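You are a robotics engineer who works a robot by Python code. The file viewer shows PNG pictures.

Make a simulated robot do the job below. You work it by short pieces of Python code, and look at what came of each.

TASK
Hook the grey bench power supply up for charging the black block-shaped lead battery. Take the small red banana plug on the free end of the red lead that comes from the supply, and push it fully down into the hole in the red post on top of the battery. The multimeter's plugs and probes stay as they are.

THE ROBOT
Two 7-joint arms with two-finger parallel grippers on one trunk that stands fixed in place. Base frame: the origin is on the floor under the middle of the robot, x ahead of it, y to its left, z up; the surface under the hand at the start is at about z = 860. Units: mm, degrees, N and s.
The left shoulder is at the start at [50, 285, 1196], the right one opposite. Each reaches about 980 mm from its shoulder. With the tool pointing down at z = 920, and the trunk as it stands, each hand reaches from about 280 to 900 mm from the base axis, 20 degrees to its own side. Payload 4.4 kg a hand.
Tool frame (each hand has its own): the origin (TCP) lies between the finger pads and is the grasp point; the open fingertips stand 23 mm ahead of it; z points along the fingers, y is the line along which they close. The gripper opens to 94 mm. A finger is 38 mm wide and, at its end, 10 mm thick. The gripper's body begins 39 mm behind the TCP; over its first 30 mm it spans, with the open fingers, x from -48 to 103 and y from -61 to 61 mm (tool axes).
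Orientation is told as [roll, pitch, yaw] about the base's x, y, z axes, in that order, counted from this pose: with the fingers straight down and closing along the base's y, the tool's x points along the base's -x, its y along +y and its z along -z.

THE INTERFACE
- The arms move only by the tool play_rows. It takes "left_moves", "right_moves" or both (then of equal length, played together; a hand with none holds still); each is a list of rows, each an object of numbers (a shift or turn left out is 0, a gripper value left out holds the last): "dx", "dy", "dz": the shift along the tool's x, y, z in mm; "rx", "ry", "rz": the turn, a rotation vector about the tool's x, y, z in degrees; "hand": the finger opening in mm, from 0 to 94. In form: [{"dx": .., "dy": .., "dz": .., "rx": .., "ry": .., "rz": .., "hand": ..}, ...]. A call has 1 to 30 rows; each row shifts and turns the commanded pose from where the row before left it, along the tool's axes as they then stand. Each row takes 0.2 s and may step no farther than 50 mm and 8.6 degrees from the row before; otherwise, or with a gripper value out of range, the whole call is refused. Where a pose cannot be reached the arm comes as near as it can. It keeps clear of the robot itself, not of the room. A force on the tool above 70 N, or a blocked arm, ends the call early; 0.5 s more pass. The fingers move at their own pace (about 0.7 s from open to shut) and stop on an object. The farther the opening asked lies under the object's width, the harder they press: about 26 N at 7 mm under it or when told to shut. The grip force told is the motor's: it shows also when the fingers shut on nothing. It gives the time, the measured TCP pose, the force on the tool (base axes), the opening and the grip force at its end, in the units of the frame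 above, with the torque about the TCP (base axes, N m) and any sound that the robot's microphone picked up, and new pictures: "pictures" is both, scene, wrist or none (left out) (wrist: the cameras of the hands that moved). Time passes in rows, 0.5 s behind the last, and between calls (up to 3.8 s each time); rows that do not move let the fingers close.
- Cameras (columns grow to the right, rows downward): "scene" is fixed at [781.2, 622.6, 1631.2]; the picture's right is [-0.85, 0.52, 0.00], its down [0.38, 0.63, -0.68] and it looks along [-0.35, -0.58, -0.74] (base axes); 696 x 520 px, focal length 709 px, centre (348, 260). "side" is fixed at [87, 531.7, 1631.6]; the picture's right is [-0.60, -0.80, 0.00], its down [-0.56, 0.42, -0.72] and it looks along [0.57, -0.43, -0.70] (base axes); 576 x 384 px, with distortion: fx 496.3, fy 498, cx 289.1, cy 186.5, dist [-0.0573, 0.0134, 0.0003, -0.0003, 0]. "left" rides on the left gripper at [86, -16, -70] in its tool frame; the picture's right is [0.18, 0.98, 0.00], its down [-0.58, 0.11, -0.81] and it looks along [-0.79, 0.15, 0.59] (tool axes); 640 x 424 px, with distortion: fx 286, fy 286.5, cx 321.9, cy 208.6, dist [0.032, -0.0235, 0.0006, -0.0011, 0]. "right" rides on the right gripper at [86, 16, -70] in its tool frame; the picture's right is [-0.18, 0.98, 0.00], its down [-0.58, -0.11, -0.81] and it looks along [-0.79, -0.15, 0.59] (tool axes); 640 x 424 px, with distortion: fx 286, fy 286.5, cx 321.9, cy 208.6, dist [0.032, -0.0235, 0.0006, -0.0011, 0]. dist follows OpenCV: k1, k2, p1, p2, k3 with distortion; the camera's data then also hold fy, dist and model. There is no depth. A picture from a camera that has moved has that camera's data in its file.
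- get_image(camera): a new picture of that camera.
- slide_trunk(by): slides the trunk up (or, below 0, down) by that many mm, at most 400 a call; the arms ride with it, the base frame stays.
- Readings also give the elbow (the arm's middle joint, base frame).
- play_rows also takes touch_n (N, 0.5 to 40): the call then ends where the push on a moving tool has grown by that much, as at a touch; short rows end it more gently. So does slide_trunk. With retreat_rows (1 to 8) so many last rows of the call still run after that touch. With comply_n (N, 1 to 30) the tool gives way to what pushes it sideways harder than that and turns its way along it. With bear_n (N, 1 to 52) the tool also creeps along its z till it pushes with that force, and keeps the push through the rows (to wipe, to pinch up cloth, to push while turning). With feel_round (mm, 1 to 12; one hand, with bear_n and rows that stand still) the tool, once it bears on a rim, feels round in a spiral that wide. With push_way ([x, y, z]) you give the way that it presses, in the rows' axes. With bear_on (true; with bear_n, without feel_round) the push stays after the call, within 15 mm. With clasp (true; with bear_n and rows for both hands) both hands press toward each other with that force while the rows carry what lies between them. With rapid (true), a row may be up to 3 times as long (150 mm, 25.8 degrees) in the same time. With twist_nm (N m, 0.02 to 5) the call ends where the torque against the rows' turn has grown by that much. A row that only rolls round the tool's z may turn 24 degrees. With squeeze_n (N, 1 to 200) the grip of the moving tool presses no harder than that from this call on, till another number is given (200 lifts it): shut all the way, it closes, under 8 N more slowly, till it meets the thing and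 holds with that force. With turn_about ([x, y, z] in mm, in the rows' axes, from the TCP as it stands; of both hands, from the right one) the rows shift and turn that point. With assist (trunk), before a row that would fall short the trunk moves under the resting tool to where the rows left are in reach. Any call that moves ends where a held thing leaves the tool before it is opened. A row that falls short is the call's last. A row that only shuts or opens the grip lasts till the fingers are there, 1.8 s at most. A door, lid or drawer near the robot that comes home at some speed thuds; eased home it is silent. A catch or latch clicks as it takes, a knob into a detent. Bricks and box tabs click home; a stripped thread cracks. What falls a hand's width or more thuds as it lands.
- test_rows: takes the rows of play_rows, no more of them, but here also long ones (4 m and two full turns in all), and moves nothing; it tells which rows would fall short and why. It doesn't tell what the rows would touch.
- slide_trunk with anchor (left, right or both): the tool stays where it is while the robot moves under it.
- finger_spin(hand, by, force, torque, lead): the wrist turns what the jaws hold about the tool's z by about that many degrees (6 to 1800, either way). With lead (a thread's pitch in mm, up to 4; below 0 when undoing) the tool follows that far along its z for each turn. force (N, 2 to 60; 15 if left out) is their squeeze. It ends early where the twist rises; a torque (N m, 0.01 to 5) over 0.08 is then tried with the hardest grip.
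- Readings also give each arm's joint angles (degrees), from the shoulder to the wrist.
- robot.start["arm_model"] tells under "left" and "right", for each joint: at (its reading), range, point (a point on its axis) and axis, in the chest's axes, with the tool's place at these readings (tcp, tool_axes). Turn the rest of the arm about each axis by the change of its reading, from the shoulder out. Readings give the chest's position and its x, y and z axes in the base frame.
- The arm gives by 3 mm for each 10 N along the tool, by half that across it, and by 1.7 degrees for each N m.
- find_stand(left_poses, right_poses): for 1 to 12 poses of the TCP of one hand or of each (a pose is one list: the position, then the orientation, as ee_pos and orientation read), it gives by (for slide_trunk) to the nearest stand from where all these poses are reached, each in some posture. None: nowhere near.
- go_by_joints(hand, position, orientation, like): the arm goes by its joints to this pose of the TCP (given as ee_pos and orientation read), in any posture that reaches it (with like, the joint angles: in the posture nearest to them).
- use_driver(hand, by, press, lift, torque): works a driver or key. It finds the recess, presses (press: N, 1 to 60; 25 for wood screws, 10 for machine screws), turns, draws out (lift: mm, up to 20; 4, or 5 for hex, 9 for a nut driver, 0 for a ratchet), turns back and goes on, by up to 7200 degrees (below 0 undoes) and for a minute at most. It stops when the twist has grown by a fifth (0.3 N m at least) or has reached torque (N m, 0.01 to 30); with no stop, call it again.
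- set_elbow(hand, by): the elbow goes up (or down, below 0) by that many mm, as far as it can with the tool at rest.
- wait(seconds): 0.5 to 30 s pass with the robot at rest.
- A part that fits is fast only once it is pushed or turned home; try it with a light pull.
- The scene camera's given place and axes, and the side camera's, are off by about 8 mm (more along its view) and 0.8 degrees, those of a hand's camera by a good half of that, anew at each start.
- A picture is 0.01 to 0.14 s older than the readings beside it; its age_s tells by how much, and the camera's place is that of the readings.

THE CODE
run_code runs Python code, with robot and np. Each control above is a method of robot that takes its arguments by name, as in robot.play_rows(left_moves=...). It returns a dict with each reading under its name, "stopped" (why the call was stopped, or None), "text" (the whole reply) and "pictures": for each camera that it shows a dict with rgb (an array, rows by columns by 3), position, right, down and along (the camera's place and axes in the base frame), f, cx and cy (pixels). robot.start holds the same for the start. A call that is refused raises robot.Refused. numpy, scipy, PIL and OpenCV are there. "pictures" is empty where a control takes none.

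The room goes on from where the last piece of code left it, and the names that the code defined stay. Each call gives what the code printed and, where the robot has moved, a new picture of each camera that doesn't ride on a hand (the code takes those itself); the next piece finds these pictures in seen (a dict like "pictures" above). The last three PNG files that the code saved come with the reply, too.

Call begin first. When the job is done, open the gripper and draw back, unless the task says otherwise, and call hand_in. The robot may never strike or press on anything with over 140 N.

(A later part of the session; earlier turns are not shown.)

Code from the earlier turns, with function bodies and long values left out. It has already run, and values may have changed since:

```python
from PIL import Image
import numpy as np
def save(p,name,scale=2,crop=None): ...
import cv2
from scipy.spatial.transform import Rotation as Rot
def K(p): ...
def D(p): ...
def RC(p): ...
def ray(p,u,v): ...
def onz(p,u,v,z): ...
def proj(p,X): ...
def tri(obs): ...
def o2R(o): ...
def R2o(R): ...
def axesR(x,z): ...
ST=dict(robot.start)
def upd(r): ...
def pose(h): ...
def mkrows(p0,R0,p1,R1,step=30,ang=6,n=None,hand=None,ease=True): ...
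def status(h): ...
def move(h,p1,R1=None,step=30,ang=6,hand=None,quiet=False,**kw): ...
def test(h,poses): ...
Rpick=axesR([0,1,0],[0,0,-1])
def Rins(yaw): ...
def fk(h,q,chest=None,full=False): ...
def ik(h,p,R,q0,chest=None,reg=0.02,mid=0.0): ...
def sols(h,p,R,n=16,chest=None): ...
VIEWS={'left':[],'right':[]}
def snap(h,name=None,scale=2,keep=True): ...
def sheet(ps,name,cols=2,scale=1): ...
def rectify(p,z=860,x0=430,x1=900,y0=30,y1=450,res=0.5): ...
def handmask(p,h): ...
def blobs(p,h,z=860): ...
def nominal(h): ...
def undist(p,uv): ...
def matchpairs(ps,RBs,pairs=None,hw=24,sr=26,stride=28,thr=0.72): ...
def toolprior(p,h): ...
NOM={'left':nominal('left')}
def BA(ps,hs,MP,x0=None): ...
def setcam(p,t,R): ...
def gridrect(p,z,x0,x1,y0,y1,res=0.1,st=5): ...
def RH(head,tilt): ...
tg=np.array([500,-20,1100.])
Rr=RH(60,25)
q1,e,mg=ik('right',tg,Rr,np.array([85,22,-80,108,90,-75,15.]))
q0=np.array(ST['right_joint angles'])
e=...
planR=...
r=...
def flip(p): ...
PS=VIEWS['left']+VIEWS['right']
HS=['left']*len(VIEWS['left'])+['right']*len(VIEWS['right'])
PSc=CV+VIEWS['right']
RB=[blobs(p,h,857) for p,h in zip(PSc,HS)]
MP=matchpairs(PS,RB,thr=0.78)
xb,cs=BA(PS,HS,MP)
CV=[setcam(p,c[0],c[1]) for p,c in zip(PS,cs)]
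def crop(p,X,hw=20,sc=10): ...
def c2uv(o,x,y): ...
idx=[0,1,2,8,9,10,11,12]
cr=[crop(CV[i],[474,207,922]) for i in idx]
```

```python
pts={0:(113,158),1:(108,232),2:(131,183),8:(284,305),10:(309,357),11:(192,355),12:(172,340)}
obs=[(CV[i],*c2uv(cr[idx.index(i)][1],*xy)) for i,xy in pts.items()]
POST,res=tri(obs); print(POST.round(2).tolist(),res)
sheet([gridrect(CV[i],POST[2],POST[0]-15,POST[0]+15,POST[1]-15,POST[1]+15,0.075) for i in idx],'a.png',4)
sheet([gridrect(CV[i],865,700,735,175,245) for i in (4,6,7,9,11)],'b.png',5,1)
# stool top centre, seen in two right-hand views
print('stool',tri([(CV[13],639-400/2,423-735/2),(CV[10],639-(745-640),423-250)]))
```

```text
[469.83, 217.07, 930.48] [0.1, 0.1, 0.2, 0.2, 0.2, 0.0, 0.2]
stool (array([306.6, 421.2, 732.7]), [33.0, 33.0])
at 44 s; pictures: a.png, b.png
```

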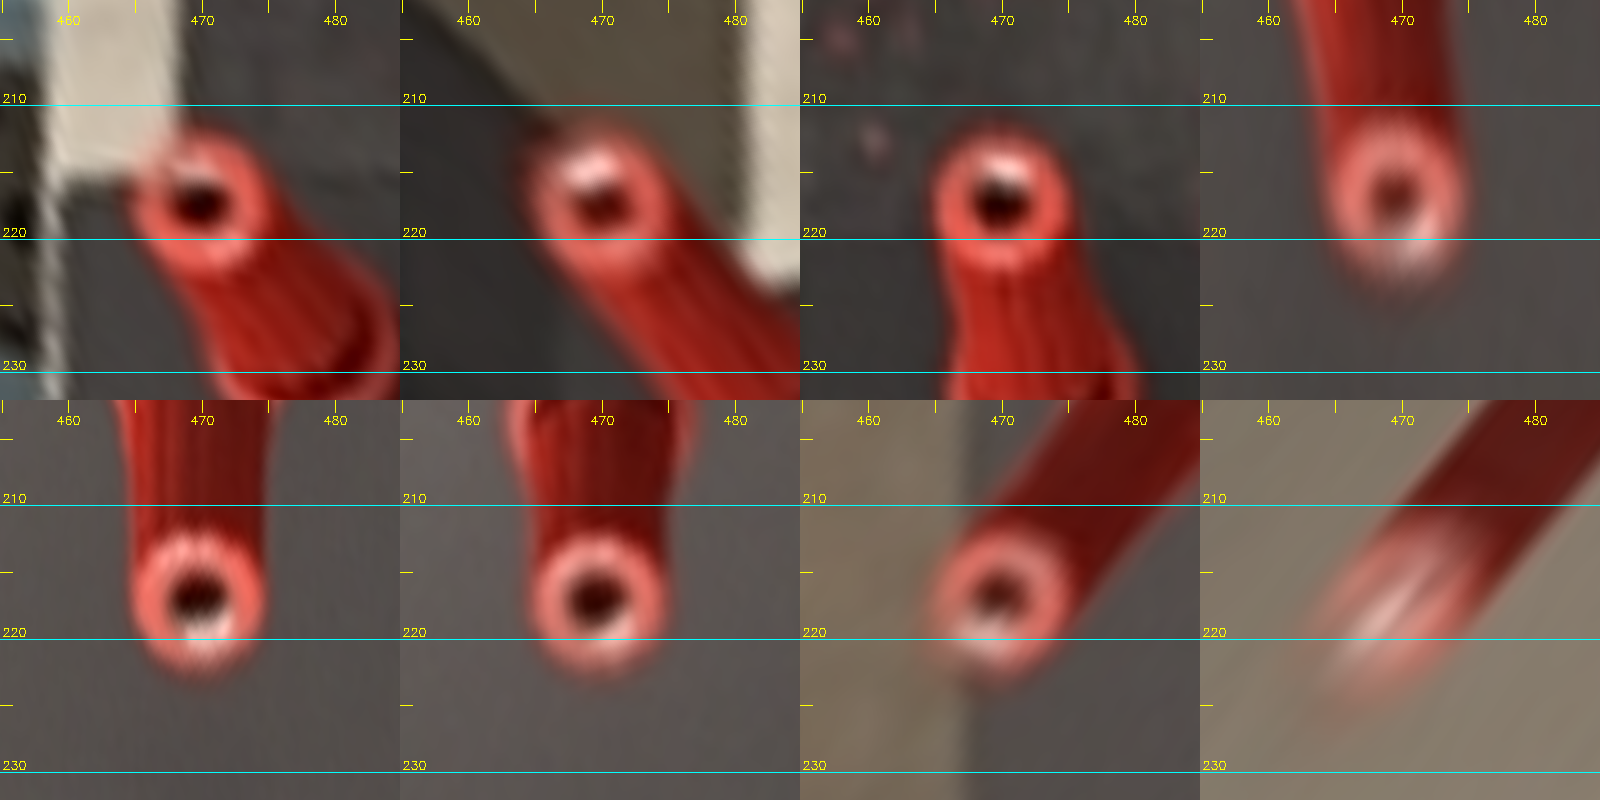

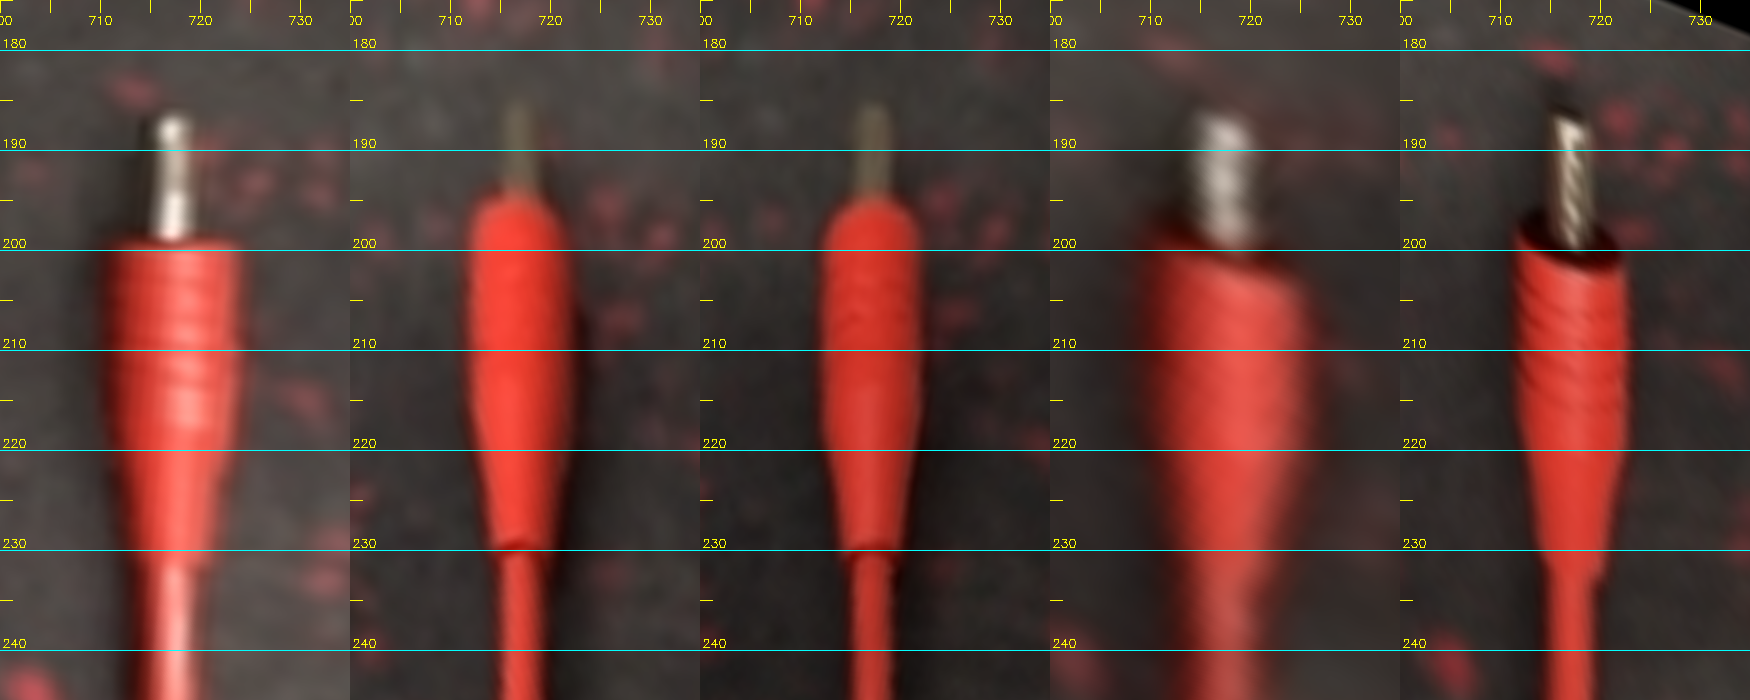

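```python
CAL={'left':xb[1:7].copy(),'right':xb[7:13].copy()}
def corr(p,h):
    t,Rt=toolprior(p,h); c=CAL[h]; tn,Rn=NOM[h]
    q=setcam(p,t+Rt@(tn+c[:3]),Rt@Rot.from_rotvec(np.radians(c[3:])).as_matrix()@Rn); q['T']=t; q['RT']=Rt; return q
def look(h): return corr(snap(h,keep=False),h)
move('right',(605,115,945),RH(45,25))
move('left',(717.1,221,903),Rpick,step=15,hand=30)
pl=look('left'); pr=look('right'); print(pl['T'],R2o(pl['RT']))
def mark(p,pts,sc=2,col=(0,255,0),box=None):
    im=Image.fromarray(p['rgb'])
    if box is None: box=(0,0,im.width,im.height)
    im=np.array(im.crop(box).resize(((box[2]-box[0])*sc,(box[3]-box[1])*sc),Image.BICUBIC))
    for X in pts:
        u,v=proj(p,X); cv2.drawMarker(im,(int(round((u-box[0]+.5)*sc-.5)),int(round((v-box[1]+.5)*sc-.5))),col,cv2.MARKER_CROSS,10,1)
    return im
def tips(pl,w): return [pl['T']+pl['RT']@np.array([sx*19,sy*w/2,23]) for sx in(-1,1) for sy in(-1,1)]
pp=[(717.1,186.5,865),(717.1,199.2,865),(717.1,232,865)]+tips(pl,ST['left_grip_width'])
Image.fromarray(mark(pl,pp)).save('a.png'); Image.fromarray(mark(pr,pp,4,box=(160,40,480,260))[::-1,::-1]).save('b.png')
```

```text
right pos [606.2, 115.1, 944.1] ori [-0.3, -25.3, 45.0] F [0.2, -0.6, 0.5] M [0.01, 0.0, 0.01] w 94.0 gf 0.1 q [73.5, 7.6, -84.2, 86.3, 59.1, -71.4, 34.8] el [452.0, -321.1, 1079.7] t 46.8 stop None
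left pos [718.7, 222.2, 902.0] ori [0.1, 0.1, -89.7] F [-0.3, 0.0, 0.7] M [0.03, -0.02, -0.03] w 29.9 gf 0.1 q [75.6, 30.0, -84.8, 72.6, 78.6, -84.4, -47.0] el [413.5, 479.0, 1106.6] t 48.6 stop None
[718.4 222.4 901.6] [  0.1   0.1 -89.7]
at 50 s; pictures: scene, side, a.png, b.png
```

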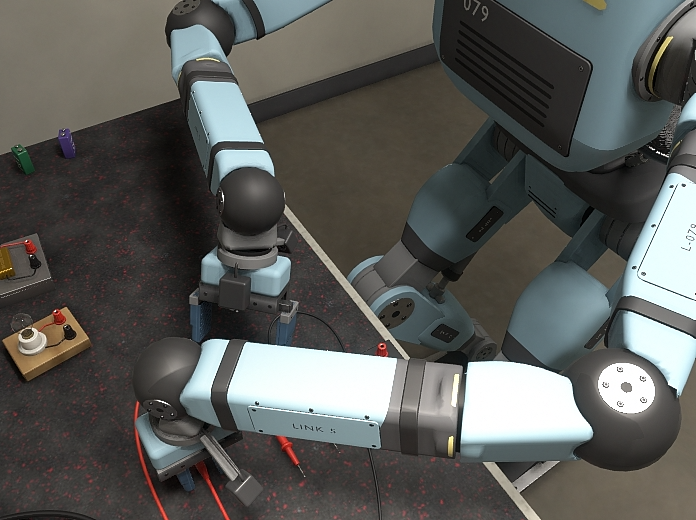

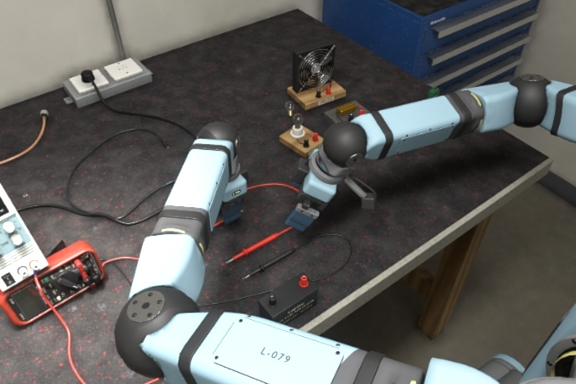

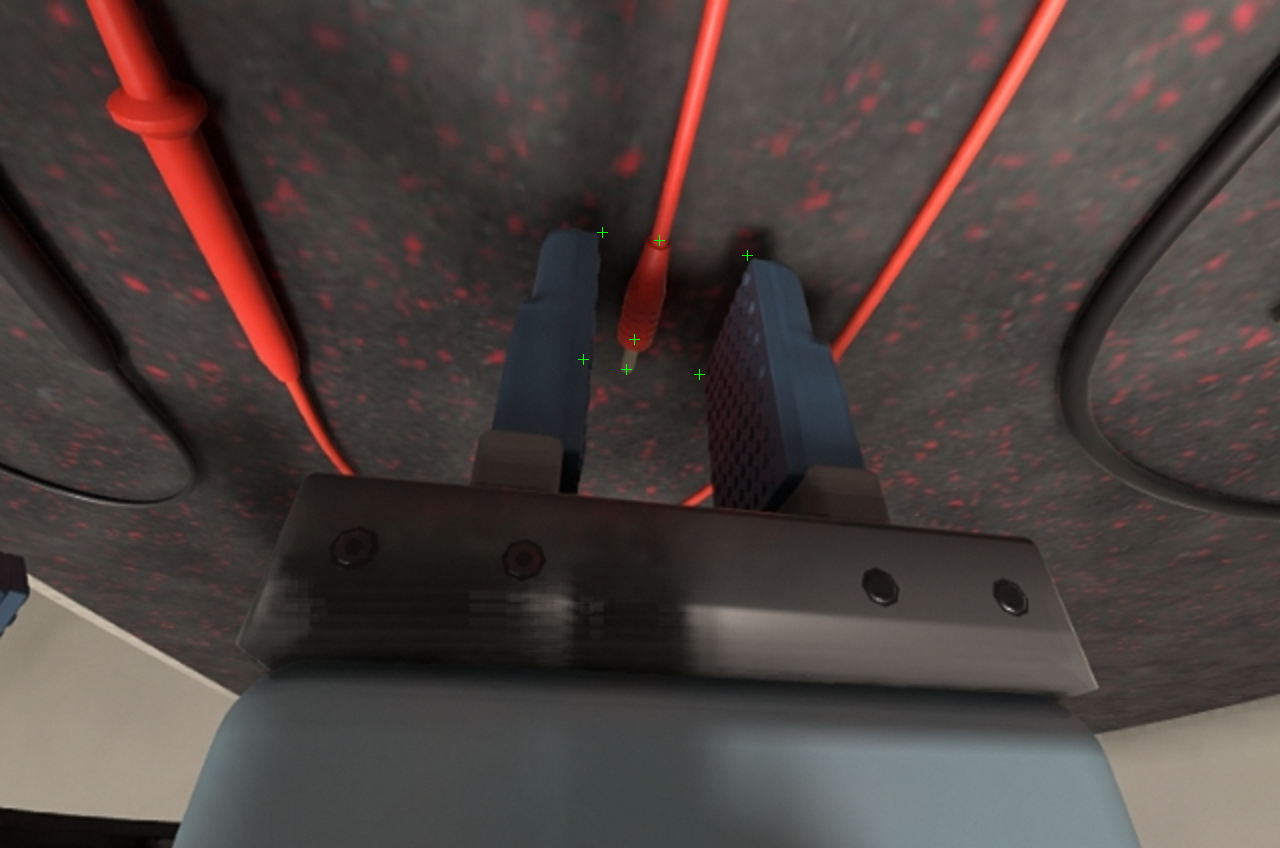

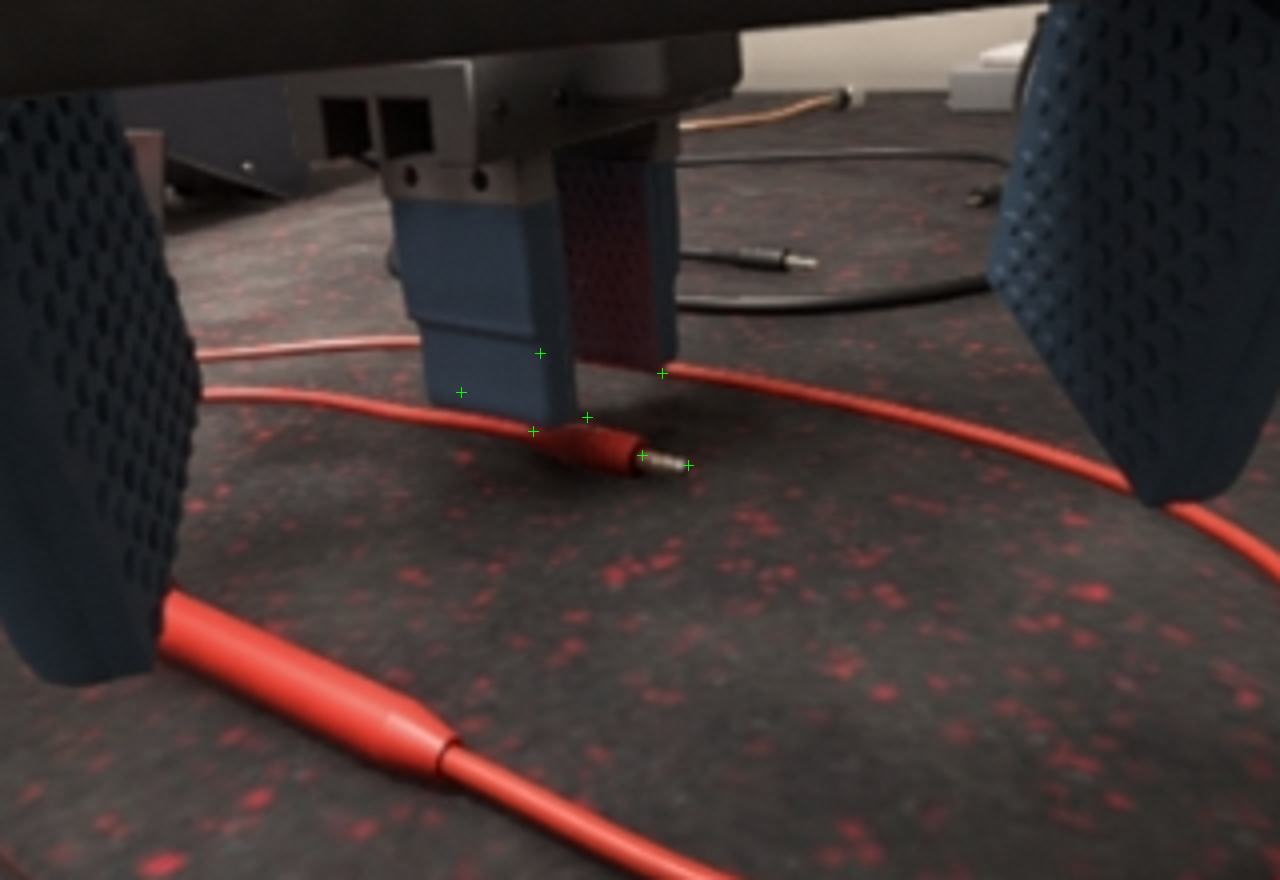

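```python
def rel(h,d,n=1,rot=None,hand=None,still=0,about=None,quiet=False,**kw):
    # d and rot in base axes
    p0,R0=pose(h); R1=R0 if rot is None else Rot.from_rotvec(np.radians(rot)).as_matrix()@R0
    d=np.array(d,float)
    if about is not None: d=d+(R0-R1)@np.array(about)
    rows=mkrows(p0,R0,p0+d,R1,n=n,hand=hand,ease=False)+[{'dx':0.0}]*still
    r=upd(robot.play_rows(**{h+'_moves':rows},**kw))
    if not quiet: status(h)
    return r
rel('left',np.array([717.1,219.5,888])-pl['T'],4,rot=[-0.1,-0.1,-0.1])
pl=look('left'); print(pl['T'],R2o(pl['RT']))
r=rel('left',[0,0,-8],16,touch_n=2.5); print(r['text'][:400])
upd(robot.wait(seconds=0.5)); status('left')
pl=look('left'); pr=look('right'); print(pl['T'],R2o(pl['RT']))
pp=[(717.1,186.5,865),(717.1,199.2,865),(717.1,232,865)]+tips(pl,ST['left_grip_width'])
Image.fromarray(mark(pl,pp,4,box=(200,60,460,260))).save('a.png'); Image.fromarray(mark(pr,pp,8,box=(270,110,410,210))[::-1,::-1]).save('b.png')
```

```text
left pos [717.2, 219.5, 890.5] ori [0.1, 0.1, -89.7] F [-0.6, 0.7, -0.3] M [0.0, 0.02, -0.03] w 29.9 gf 0.0 q [74.7, 29.5, -85.0, 72.3, 77.9, -83.5, -46.8] el [411.2, 476.2, 1101.8] t 50.8 stop None
[717.  219.8 890.6] [  0.1   0.1 -89.7]
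left pos [715.7, 218.8, 882.3] ori [0.1, 0.1, -89.7] F [0.5, 0.3, -1.1] M [0.01, -0.03, 0.03] w 29.9 gf 0.5 q [74.2, 29.4, -85.0, 72.1, 77.6, -83.1, -46.8] el [411.0, 475.4, 1097.7] t 55.1 stop stopped in row 16 (left hand): the force on the tool changed by as much as was asked; the commanded pose now lies on the row's line, as far along as the tool got
clock: 55.1
left_ee_pos: [715.7, 218.8, 882.3]
left_orientation: [0.1, 0.1, -89.7]
left_contact_force: [0.5, 0.3, -1.1]
left_moment: [0.01, -0.03, 0.03]
left_grip_width: 29.9
left_gripper_force: 0.5
left_joint angles: [74.2, 29.4, -85.0, 72.1, 77.6, -83.1, -46.8]
left_elbow: [411.0, 475.4, 1097.7]
right_ee_pos: [605.8, 115.1, 943.8]
right_orientation: [-0.4, -25.3, 45.2]
right_contact_force: [-0.3
left pos [715.7, 218.7, 882.3] ori [0.1, 0.1, -89.7] F [0.8, -0.3, 0.5] M [-0.06, 0.01, -0.01] w 29.9 gf 0.0 q [74.2, 29.4, -85.0, 72.1, 77.6, -83.1, -46.8] el [411.0, 475.4, 1097.7] t 55.6 stop None
[716.1 218.3 882.4] [  0.1   0.1 -89.7]
at 57 s; pictures: scene, side, a.png, b.png
```

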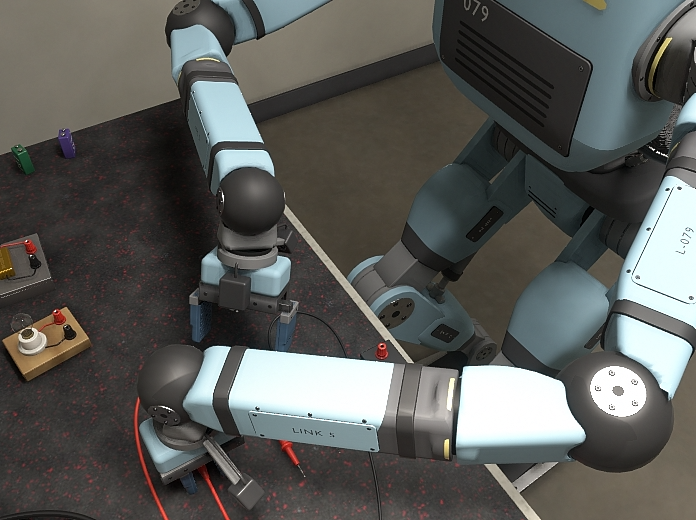

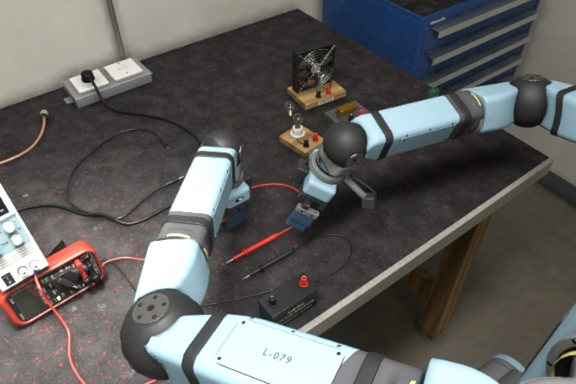

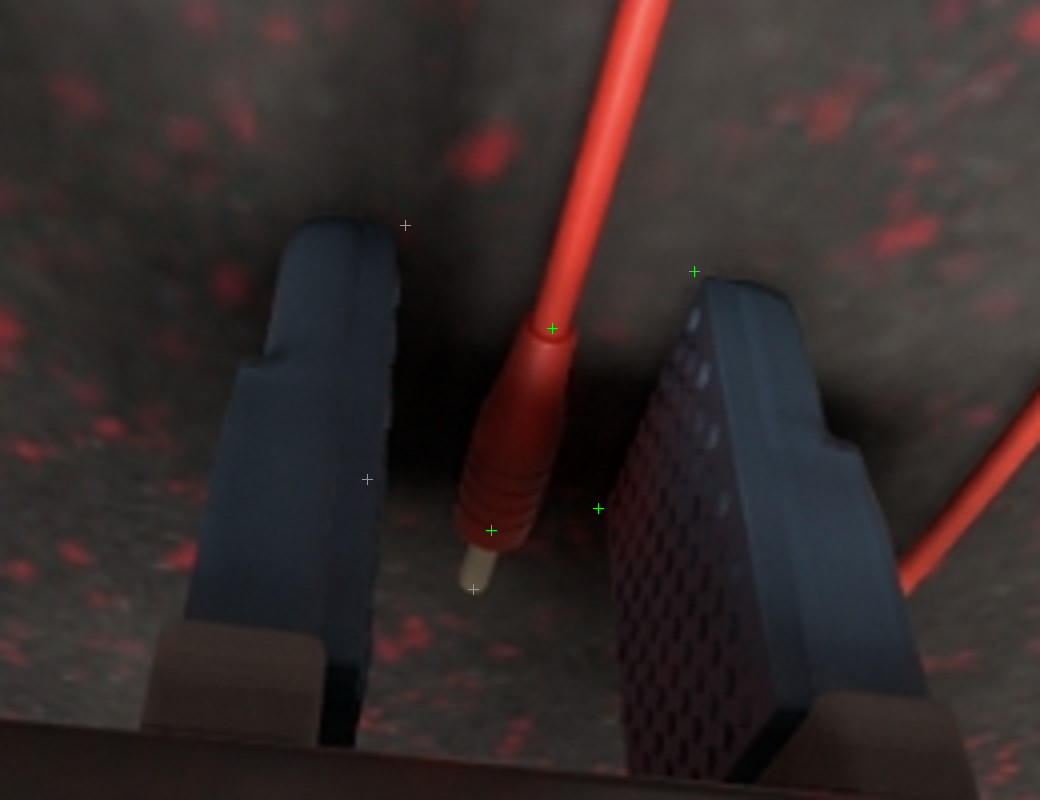

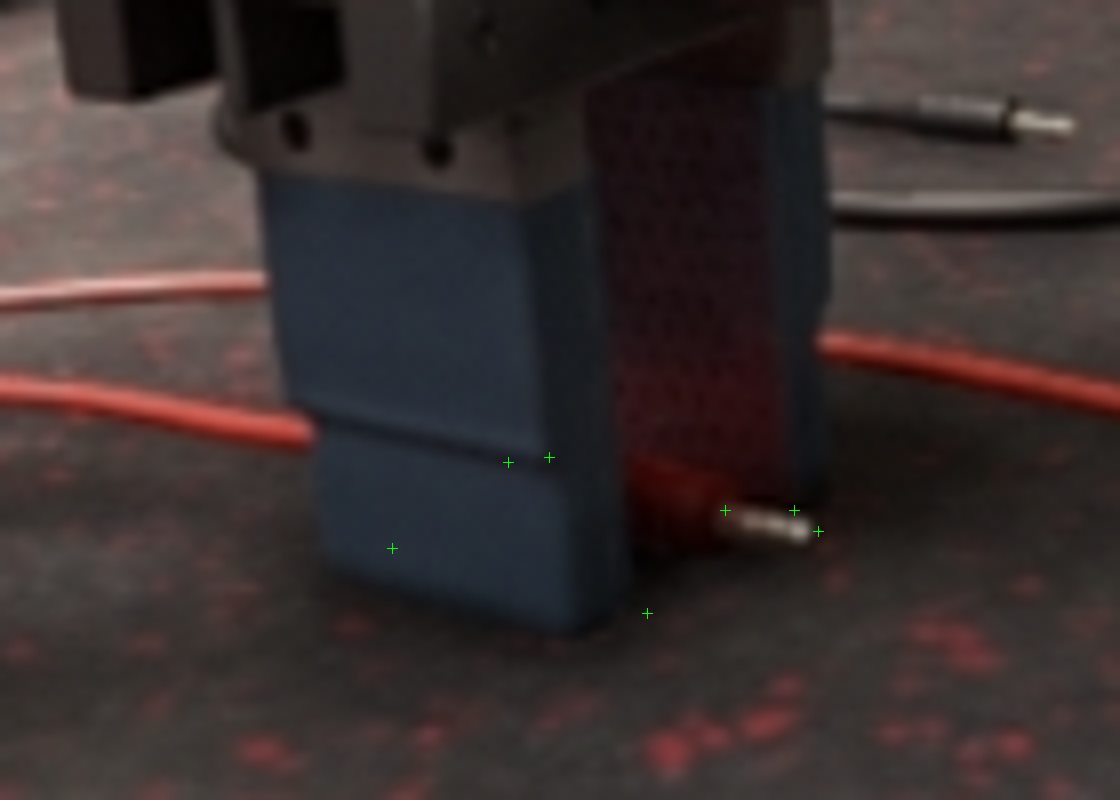

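```python
rel('left',[0,0,-1.0],2,still=4)
rel('left',[0,0,-0.7],2,still=4) if ST['left_contact_force'][2]<2 else None
```

```text
left pos [715.6, 218.8, 882.4] ori [0.4, -0.2, -89.6] F [0.3, 0.9, 4.1] M [0.05, 0.08, -0.03] w 29.9 gf 0.1 q [74.0, 29.5, -84.9, 72.3, 77.5, -82.8, -46.8] el [410.6, 472.4, 1094.5] t 57.9 stop None
at 58 s; pictures: scene, side
```

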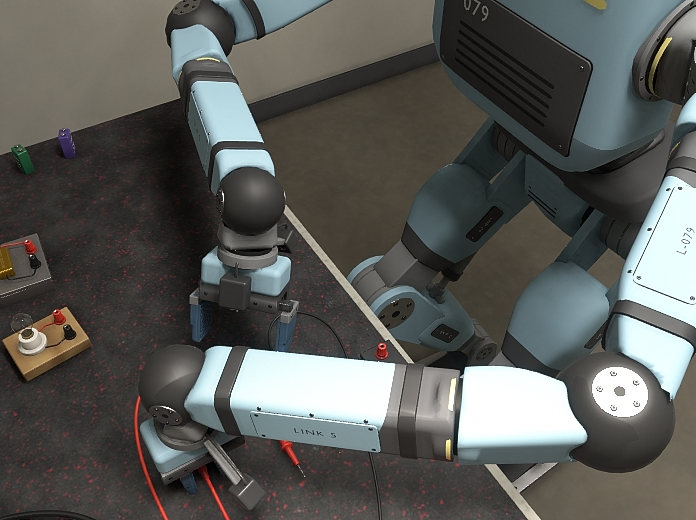

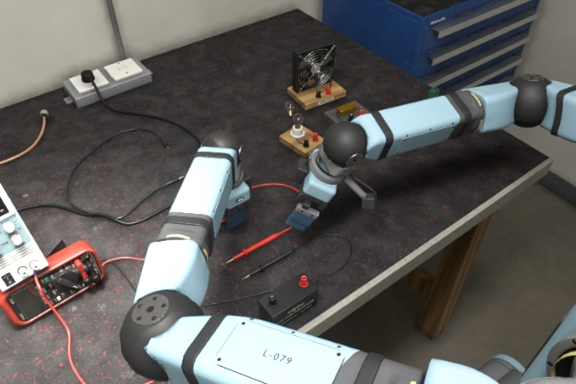

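```python
rel('left',[0,0,1.6],2,still=2)
rel('left',[1.2,0.6,0],2,still=2,hand=22)
upd(robot.play_rows(left_moves=[{'hand':w} for w in (18,15,12,9,6,3,0,0,0)])); status('left')
pl=look('left'); pr=look('right'); print(pl['T'],R2o(pl['RT']))
pp=[(717.1,186.5,865),(717.1,199.2,865),(717.1,232,865)]
Image.fromarray(mark(pl,pp,4,box=(200,60,460,260))).save('a.png'); Image.fromarray(mark(pr,pp,8,box=(270,110,410,210))[::-1,::-1]).save('b.png')
```

```text
left pos [717.4, 219.6, 883.4] ori [0.5, -0.2, -89.6] F [0.2, -0.3, -0.4] M [0.02, 0.03, -0.03] w 29.9 gf 0.0 q [74.1, 29.6, -84.8, 72.3, 77.5, -82.7, -46.9] el [410.6, 472.4, 1094.5] t 58.8 stop None
left pos [717.6, 219.8, 883.3] ori [0.4, -0.4, -89.6] F [-1.0, -2.0, 2.6] M [-0.03, 0.08, 0.03] w 22.0 gf 0.3 q [74.0, 29.6, -84.8, 72.2, 77.5, -82.7, -46.9] el [410.6, 472.4, 1094.5] t 60.0 stop None
left pos [716.5, 220.5, 882.2] ori [0.0, -0.1, -89.9] F [0.8, 1.2, 2.6] M [0.0, 0.01, 0.02] w 8.4 gf 13.2 q [74.1, 29.5, -84.8, 72.0, 77.6, -83.0, -47.3] el [412.8, 470.8, 1093.8] t 67.2 stop None
[716.6 220.1 882.4] [  0.1  -0.  -89.9]
at 68 s; pictures: scene, side, a.png, b.png
```

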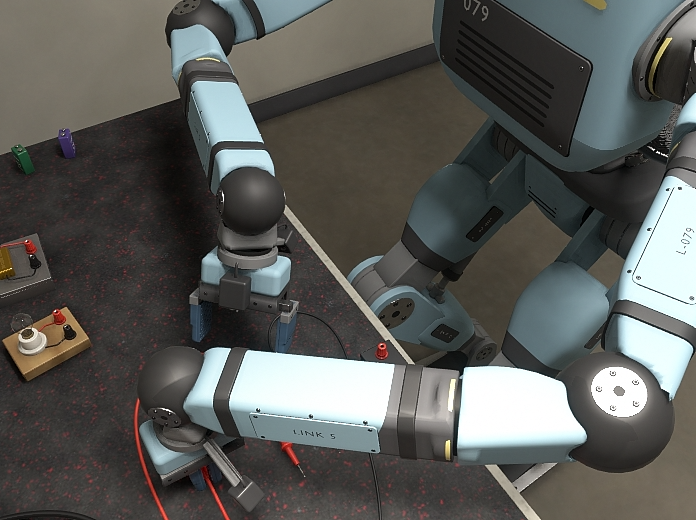

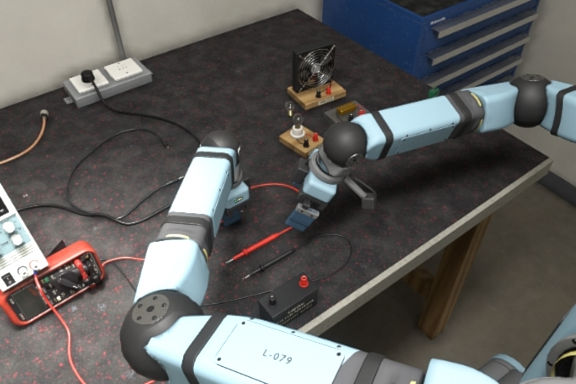

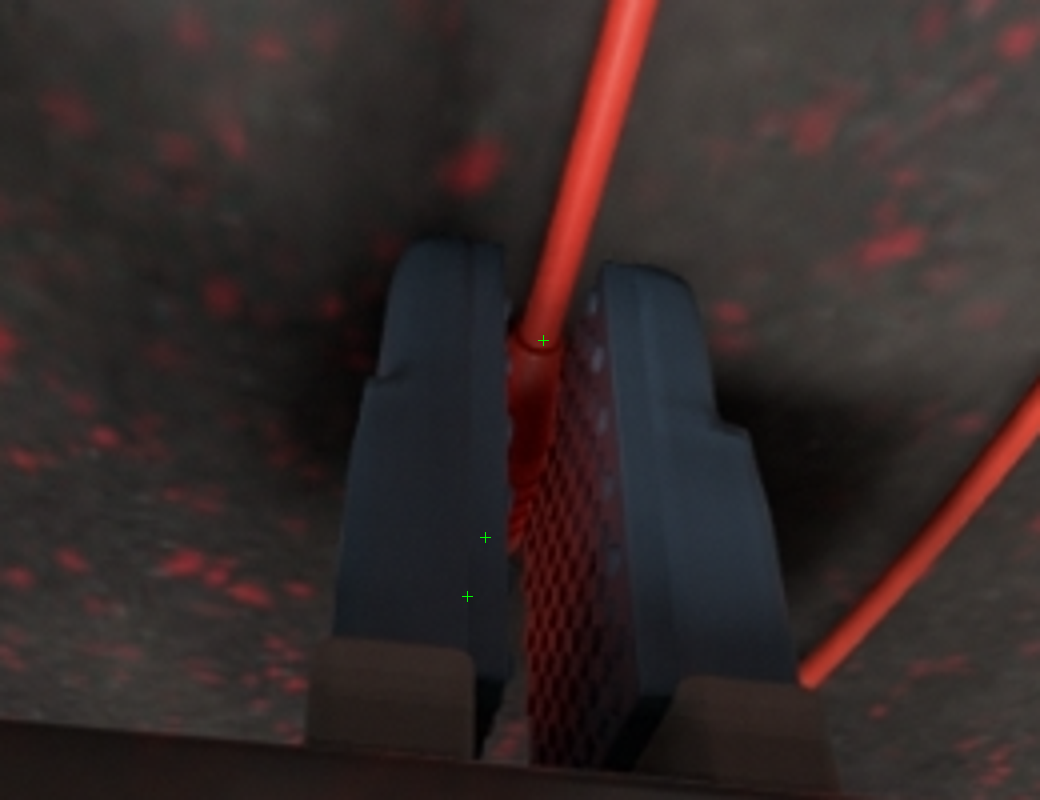

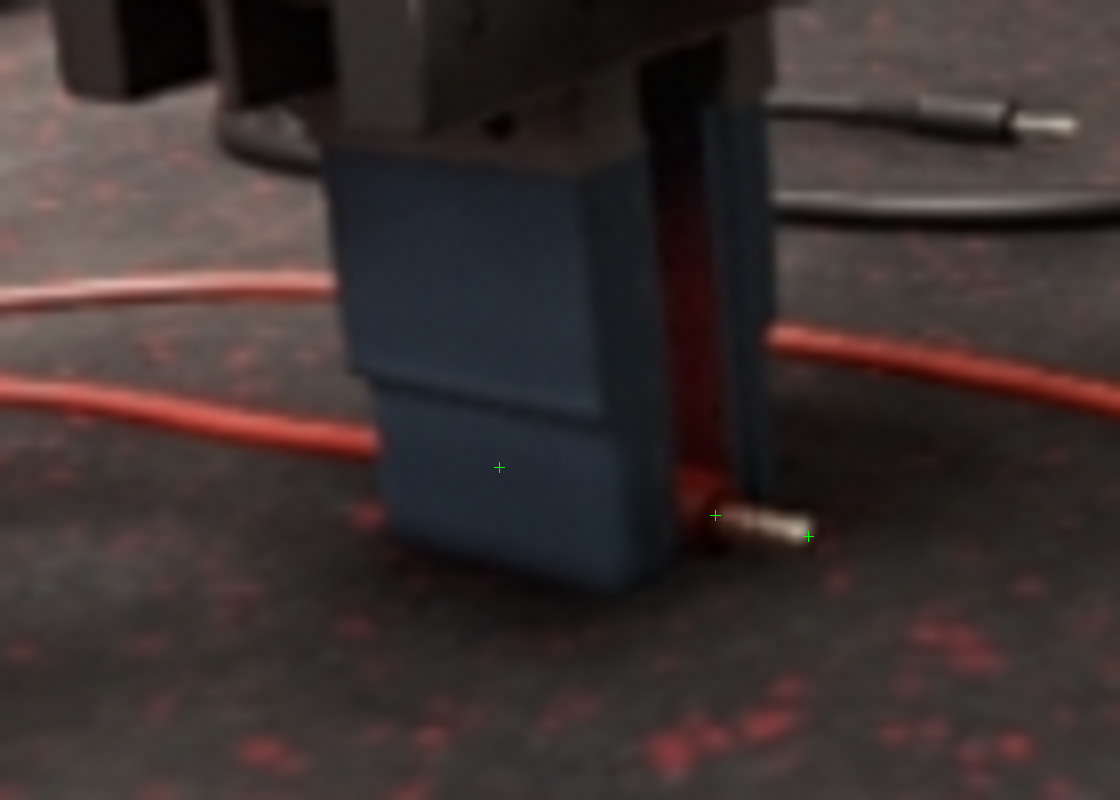

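```python
status('left')
upd(robot.play_rows(left_moves=[{'hand':0}]*3)); status('left')
rel('left',[0,0,3],3,still=2,hand=0)
rel('left',[0,3,22],6,still=2,hand=0)
pl=look('left'); pr=look('right'); print(pl['T'],R2o(pl['RT']))
def plugpts(pl,tip=(-33.6,0,17.6),ax=(1,0,0)): return [pl['T']+pl['RT']@(np.array(tip)+s*np.array(ax)) for s in (0,12.7,45.5)]
pp=plugpts(pl)
Image.fromarray(mark(pl,pp,4,box=(200,20,460,260))).save('a.png'); Image.fromarray(mark(pr,pp,8,box=(270,130,410,230))[::-1,::-1]).save('b.png')
```

```text
left pos [716.5, 220.5, 882.2] ori [0.0, -0.1, -89.9] F [-0.4, 0.3, 2.2] M [-0.01, 0.0, 0.02] w 8.4 gf 12.9 q [74.1, 29.5, -84.8, 72.0, 77.6, -83.0, -47.3] el [412.8, 470.8, 1093.8] t 68.2 stop None
left pos [716.5, 220.5, 882.2] ori [0.0, -0.1, -89.9] F [0.8, 0.0, 2.7] M [-0.02, 0.0, -0.04] w 8.4 gf 12.8 q [74.1, 29.5, -84.8, 72.0, 77.6, -83.0, -47.3] el [412.8, 470.8, 1093.8] t 68.9 stop None
left pos [717.4, 219.5, 885.1] ori [0.0, -0.1, -89.9] F [0.4, 0.8, 0.5] M [-0.01, -0.03, 0.0] w 8.4 gf 12.7 q [74.2, 29.4, -84.7, 71.9, 77.6, -83.2, -47.3] el [410.2, 473.9, 1098.7] t 70.0 stop None
left pos [716.5, 223.4, 908.3] ori [0.0, -0.1, -89.9] F [0.5, -0.3, -0.1] M [-0.03, -0.02, 0.02] w 8.4 gf 13.0 q [75.5, 30.3, -83.8, 73.4, 78.3, -85.1, -46.9] el [412.3, 479.8, 1106.8] t 71.7 stop None
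[716.2 222.7 908. ] [  0.   -0.1 -89.9]
at 73 s; pictures: scene, side, a.png, b.png
```

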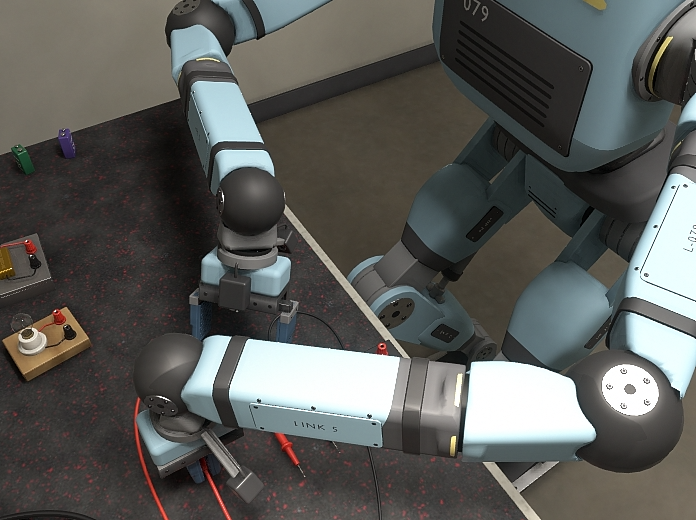

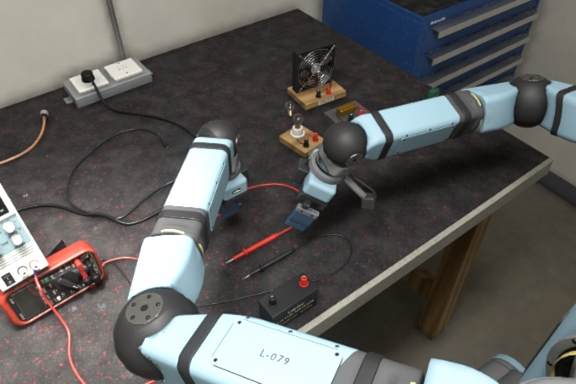

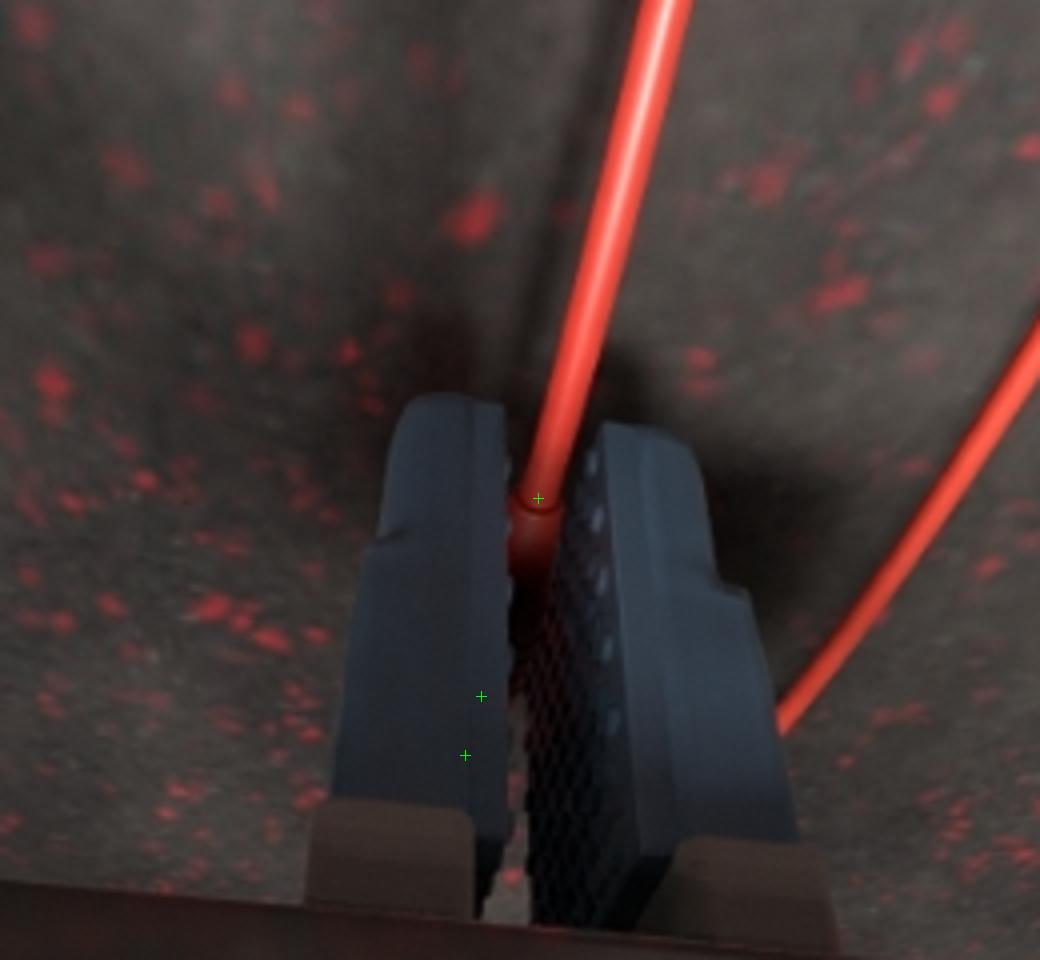

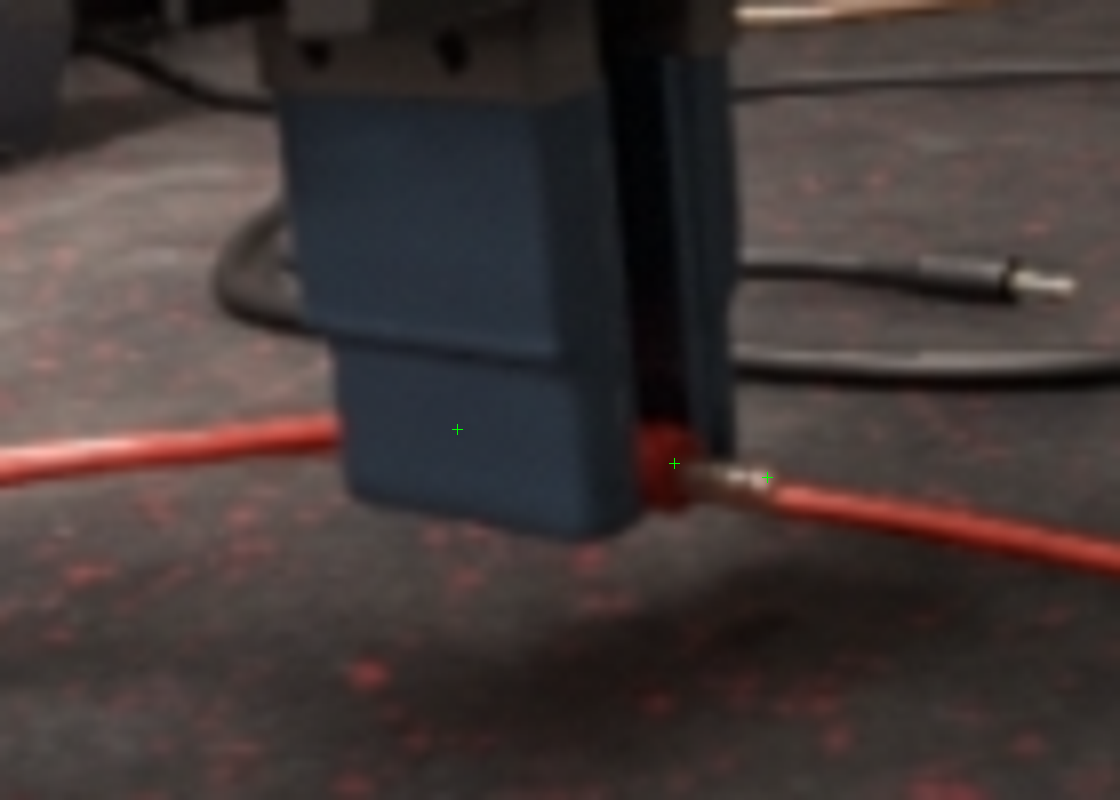

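```python
r=upd(robot.play_rows(left_moves=[{'hand':0}]*4,squeeze_n=200)); print(r['text'])
r=upd(robot.play_rows(left_moves=[{'hand':0}]*4,squeeze_n=26)); status('left')
```

```text
clock: 73.6
left_ee_pos: [716.5, 223.3, 908.1]
left_orientation: [0.0, -0.1, -89.9]
left_contact_force: [0.6, 0.5, 0.1]
left_mean force: [0.05, -0.22, -0.23]
left_moment: [-0.03, 0.0, -0.01]
left_grip_width: 8.4
left_gripper_force: 13.6
left_joint angles: [75.5, 30.3, -83.8, 73.4, 78.3, -85.1, -47.0]
left_elbow: [412.3, 479.8, 1106.8]
right_ee_pos: [606.9, 112.9, 944.9]
right_orientation: [-0.4, -25.2, 45.1]
right_contact_force: [-0.4, 0.5, -0.1]
right_mean force: [-0.01, -0.15, 0.15]
right_moment: [-0.01, -0.02, -0.01]
right_grip_width: 94.0
right_gripper_force: 0.1
right_joint angles: [73.5, 7.6, -84.2, 86.4, 59.1, -71.4, 34.7]
right_elbow: [452.0, -321.1, 1079.7]
left joints allow a turn about the tool's z of: [120.0, -220.0]
trunk travel left (down, up): [-278.0, 286.0]
chest position: [-0.1, 0.3, 1198.1]
chest axes: [[1.0, 0.0, 0.0], [0.0, 1.0, 0.0], [0.0, 0.0, 1.0]]
left pos [716.5, 223.4, 908.1] ori [0.0, -0.1, -89.9] F [0.8, -0.7, -0.5] M [-0.03, 0.0, -0.02] w 8.4 gf 12.8 q [75.5, 30.3, -83.8, 73.4, 78.3, -85.1, -47.0] el [412.3, 479.8, 1106.8] t 74.5 stop None
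at 75 s; pictures: scene, side
```

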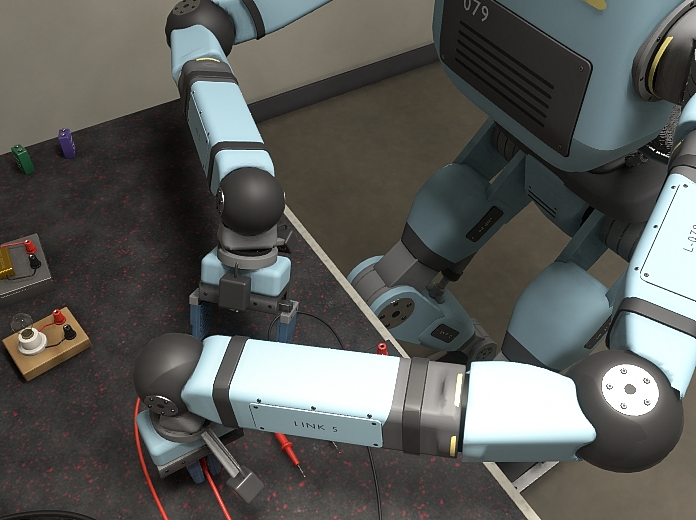

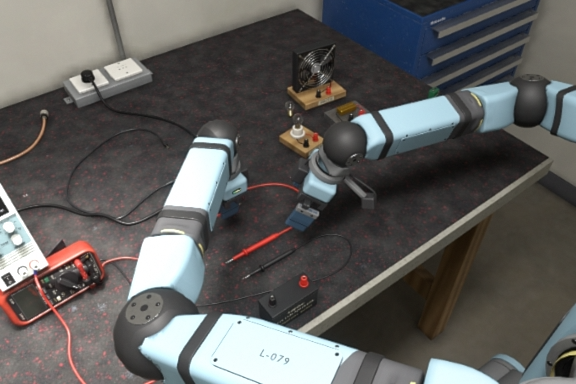

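```python
upd(robot.play_rows(left_moves=[{'hand':0}],squeeze_n=200))
upd(robot.play_rows(right_moves=[{'hand':0}]*3)); status('right')
upd(robot.wait(seconds=1)); status('right')
upd(robot.play_rows(right_moves=[{'hand':94}]*2)); status('right'); status('left')
```

```text
right pos [606.9, 112.9, 944.9] ori [-0.3, -25.4, 45.1] F [-0.8, 0.0, 0.1] M [0.03, -0.03, 0.02] w 0.2 gf 18.0 q [73.5, 7.6, -84.2, 86.4, 59.1, -71.4, 34.7] el [452.0, -321.1, 1079.7] t 76.2 stop None
right pos [606.9, 112.9, 944.8] ori [-0.3, -25.4, 45.1] F [-1.4, 0.5, 0.4] M [-0.02, -0.01, -0.01] w 0.2 gf 18.0 q [73.5, 7.6, -84.2, 86.4, 59.1, -71.4, 34.7] el [452.0, -321.1, 1079.7] t 77.2 stop None
right pos [606.9, 112.9, 944.9] ori [-0.4, -25.3, 45.1] F [-0.1, -0.4, 0.4] M [-0.01, 0.0, -0.01] w 93.7 gf 0.0 q [73.5, 7.6, -84.2, 86.4, 59.1, -71.4, 34.7] el [452.0, -321.1, 1079.7] t 78.6 stop None
left pos [716.5, 223.3, 908.1] ori [0.0, -0.1, -89.9] F [0.4, -0.5, -0.7] M [0.03, 0.02, 0.0] w 8.4 gf 12.8 q [75.5, 30.3, -83.8, 73.4, 78.3, -85.1, -47.0] el [412.3, 479.8, 1106.8] t 78.6 stop None
at 79 s; pictures: scene, side
```

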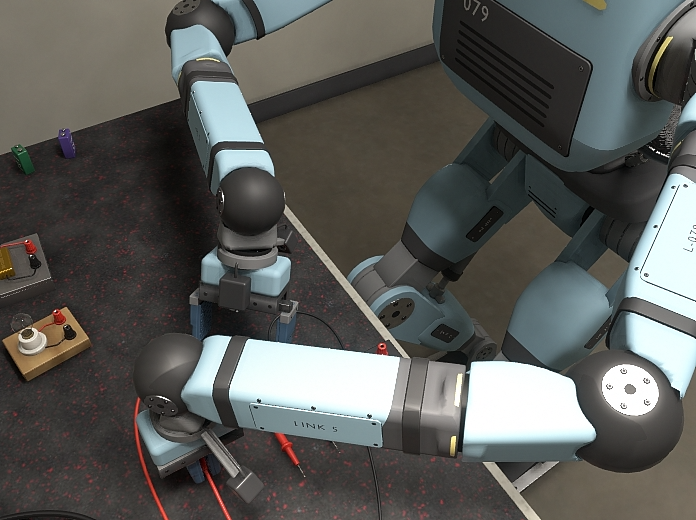

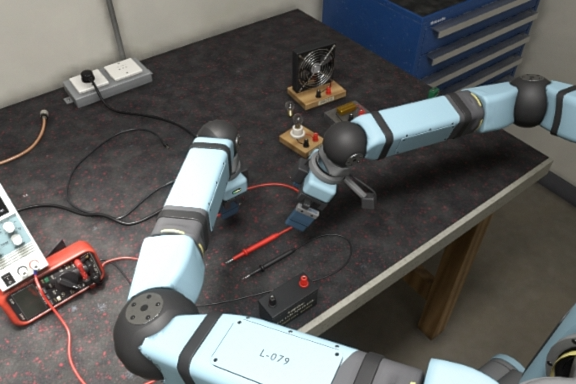

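```python
rel('left',[0,-3,-21],7,still=1)
rel('left',[0,0,-2.7],3,still=3)
if ST['left_contact_force'][2]<1 and ST['left_ee_pos'][2]>883.2: rel('left',[0,0,-(ST['left_ee_pos'][2]-882.8)],2,still=3)
upd(robot.play_rows(left_moves=[{'hand':24}]*3)); status('left')
pl=look('left'); pr=look('right'); print(pl['T'],R2o(pl['RT']))
pp=[(717.1,186.5,865),(717.1,199.2,865),(717.1,232,865)]
Image.fromarray(mark(pl,pp,4,box=(200,60,460,260))).save('a.png'); Image.fromarray(mark(pr,pp,8,box=(270,110,410,210))[::-1,::-1]).save('b.png')
```

```text
left pos [717.7, 220.1, 885.8] ori [0.0, -0.1, -89.9] F [-0.5, 0.3, -0.5] M [0.01, 0.0, 0.02] w 8.4 gf 13.1 q [73.9, 29.4, -84.1, 72.0, 77.3, -83.6, -47.3] el [411.4, 476.1, 1092.6] t 80.3 stop None
left pos [716.7, 222.3, 883.7] ori [0.0, -0.1, -89.9] F [-0.4, 0.4, 0.3] M [0.04, -0.01, -0.02] w 8.4 gf 13.1 q [73.7, 29.6, -84.1, 72.0, 77.2, -83.4, -47.4] el [411.7, 474.1, 1095.4] t 81.6 stop None
left pos [717.3, 219.8, 883.8] ori [0.0, -0.1, -89.9] F [-1.3, 0.6, 0.8] M [-0.01, 0.03, 0.0] w 8.4 gf 13.1 q [73.7, 29.4, -84.1, 71.8, 77.2, -83.4, -47.5] el [411.7, 472.5, 1094.5] t 82.7 stop None
left pos [717.3, 219.7, 883.8] ori [0.0, -0.1, -89.9] F [-0.4, 0.5, 0.7] M [0.0, -0.01, 0.0] w 23.3 gf 0.1 q [73.7, 29.4, -84.1, 71.8, 77.1, -83.4, -47.5] el [411.7, 472.5, 1094.5] t 83.9 stop None
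[717.1 220.4 882.9] [  0.   -0.1 -89.9]
at 85 s; pictures: scene, side, a.png, b.png
```

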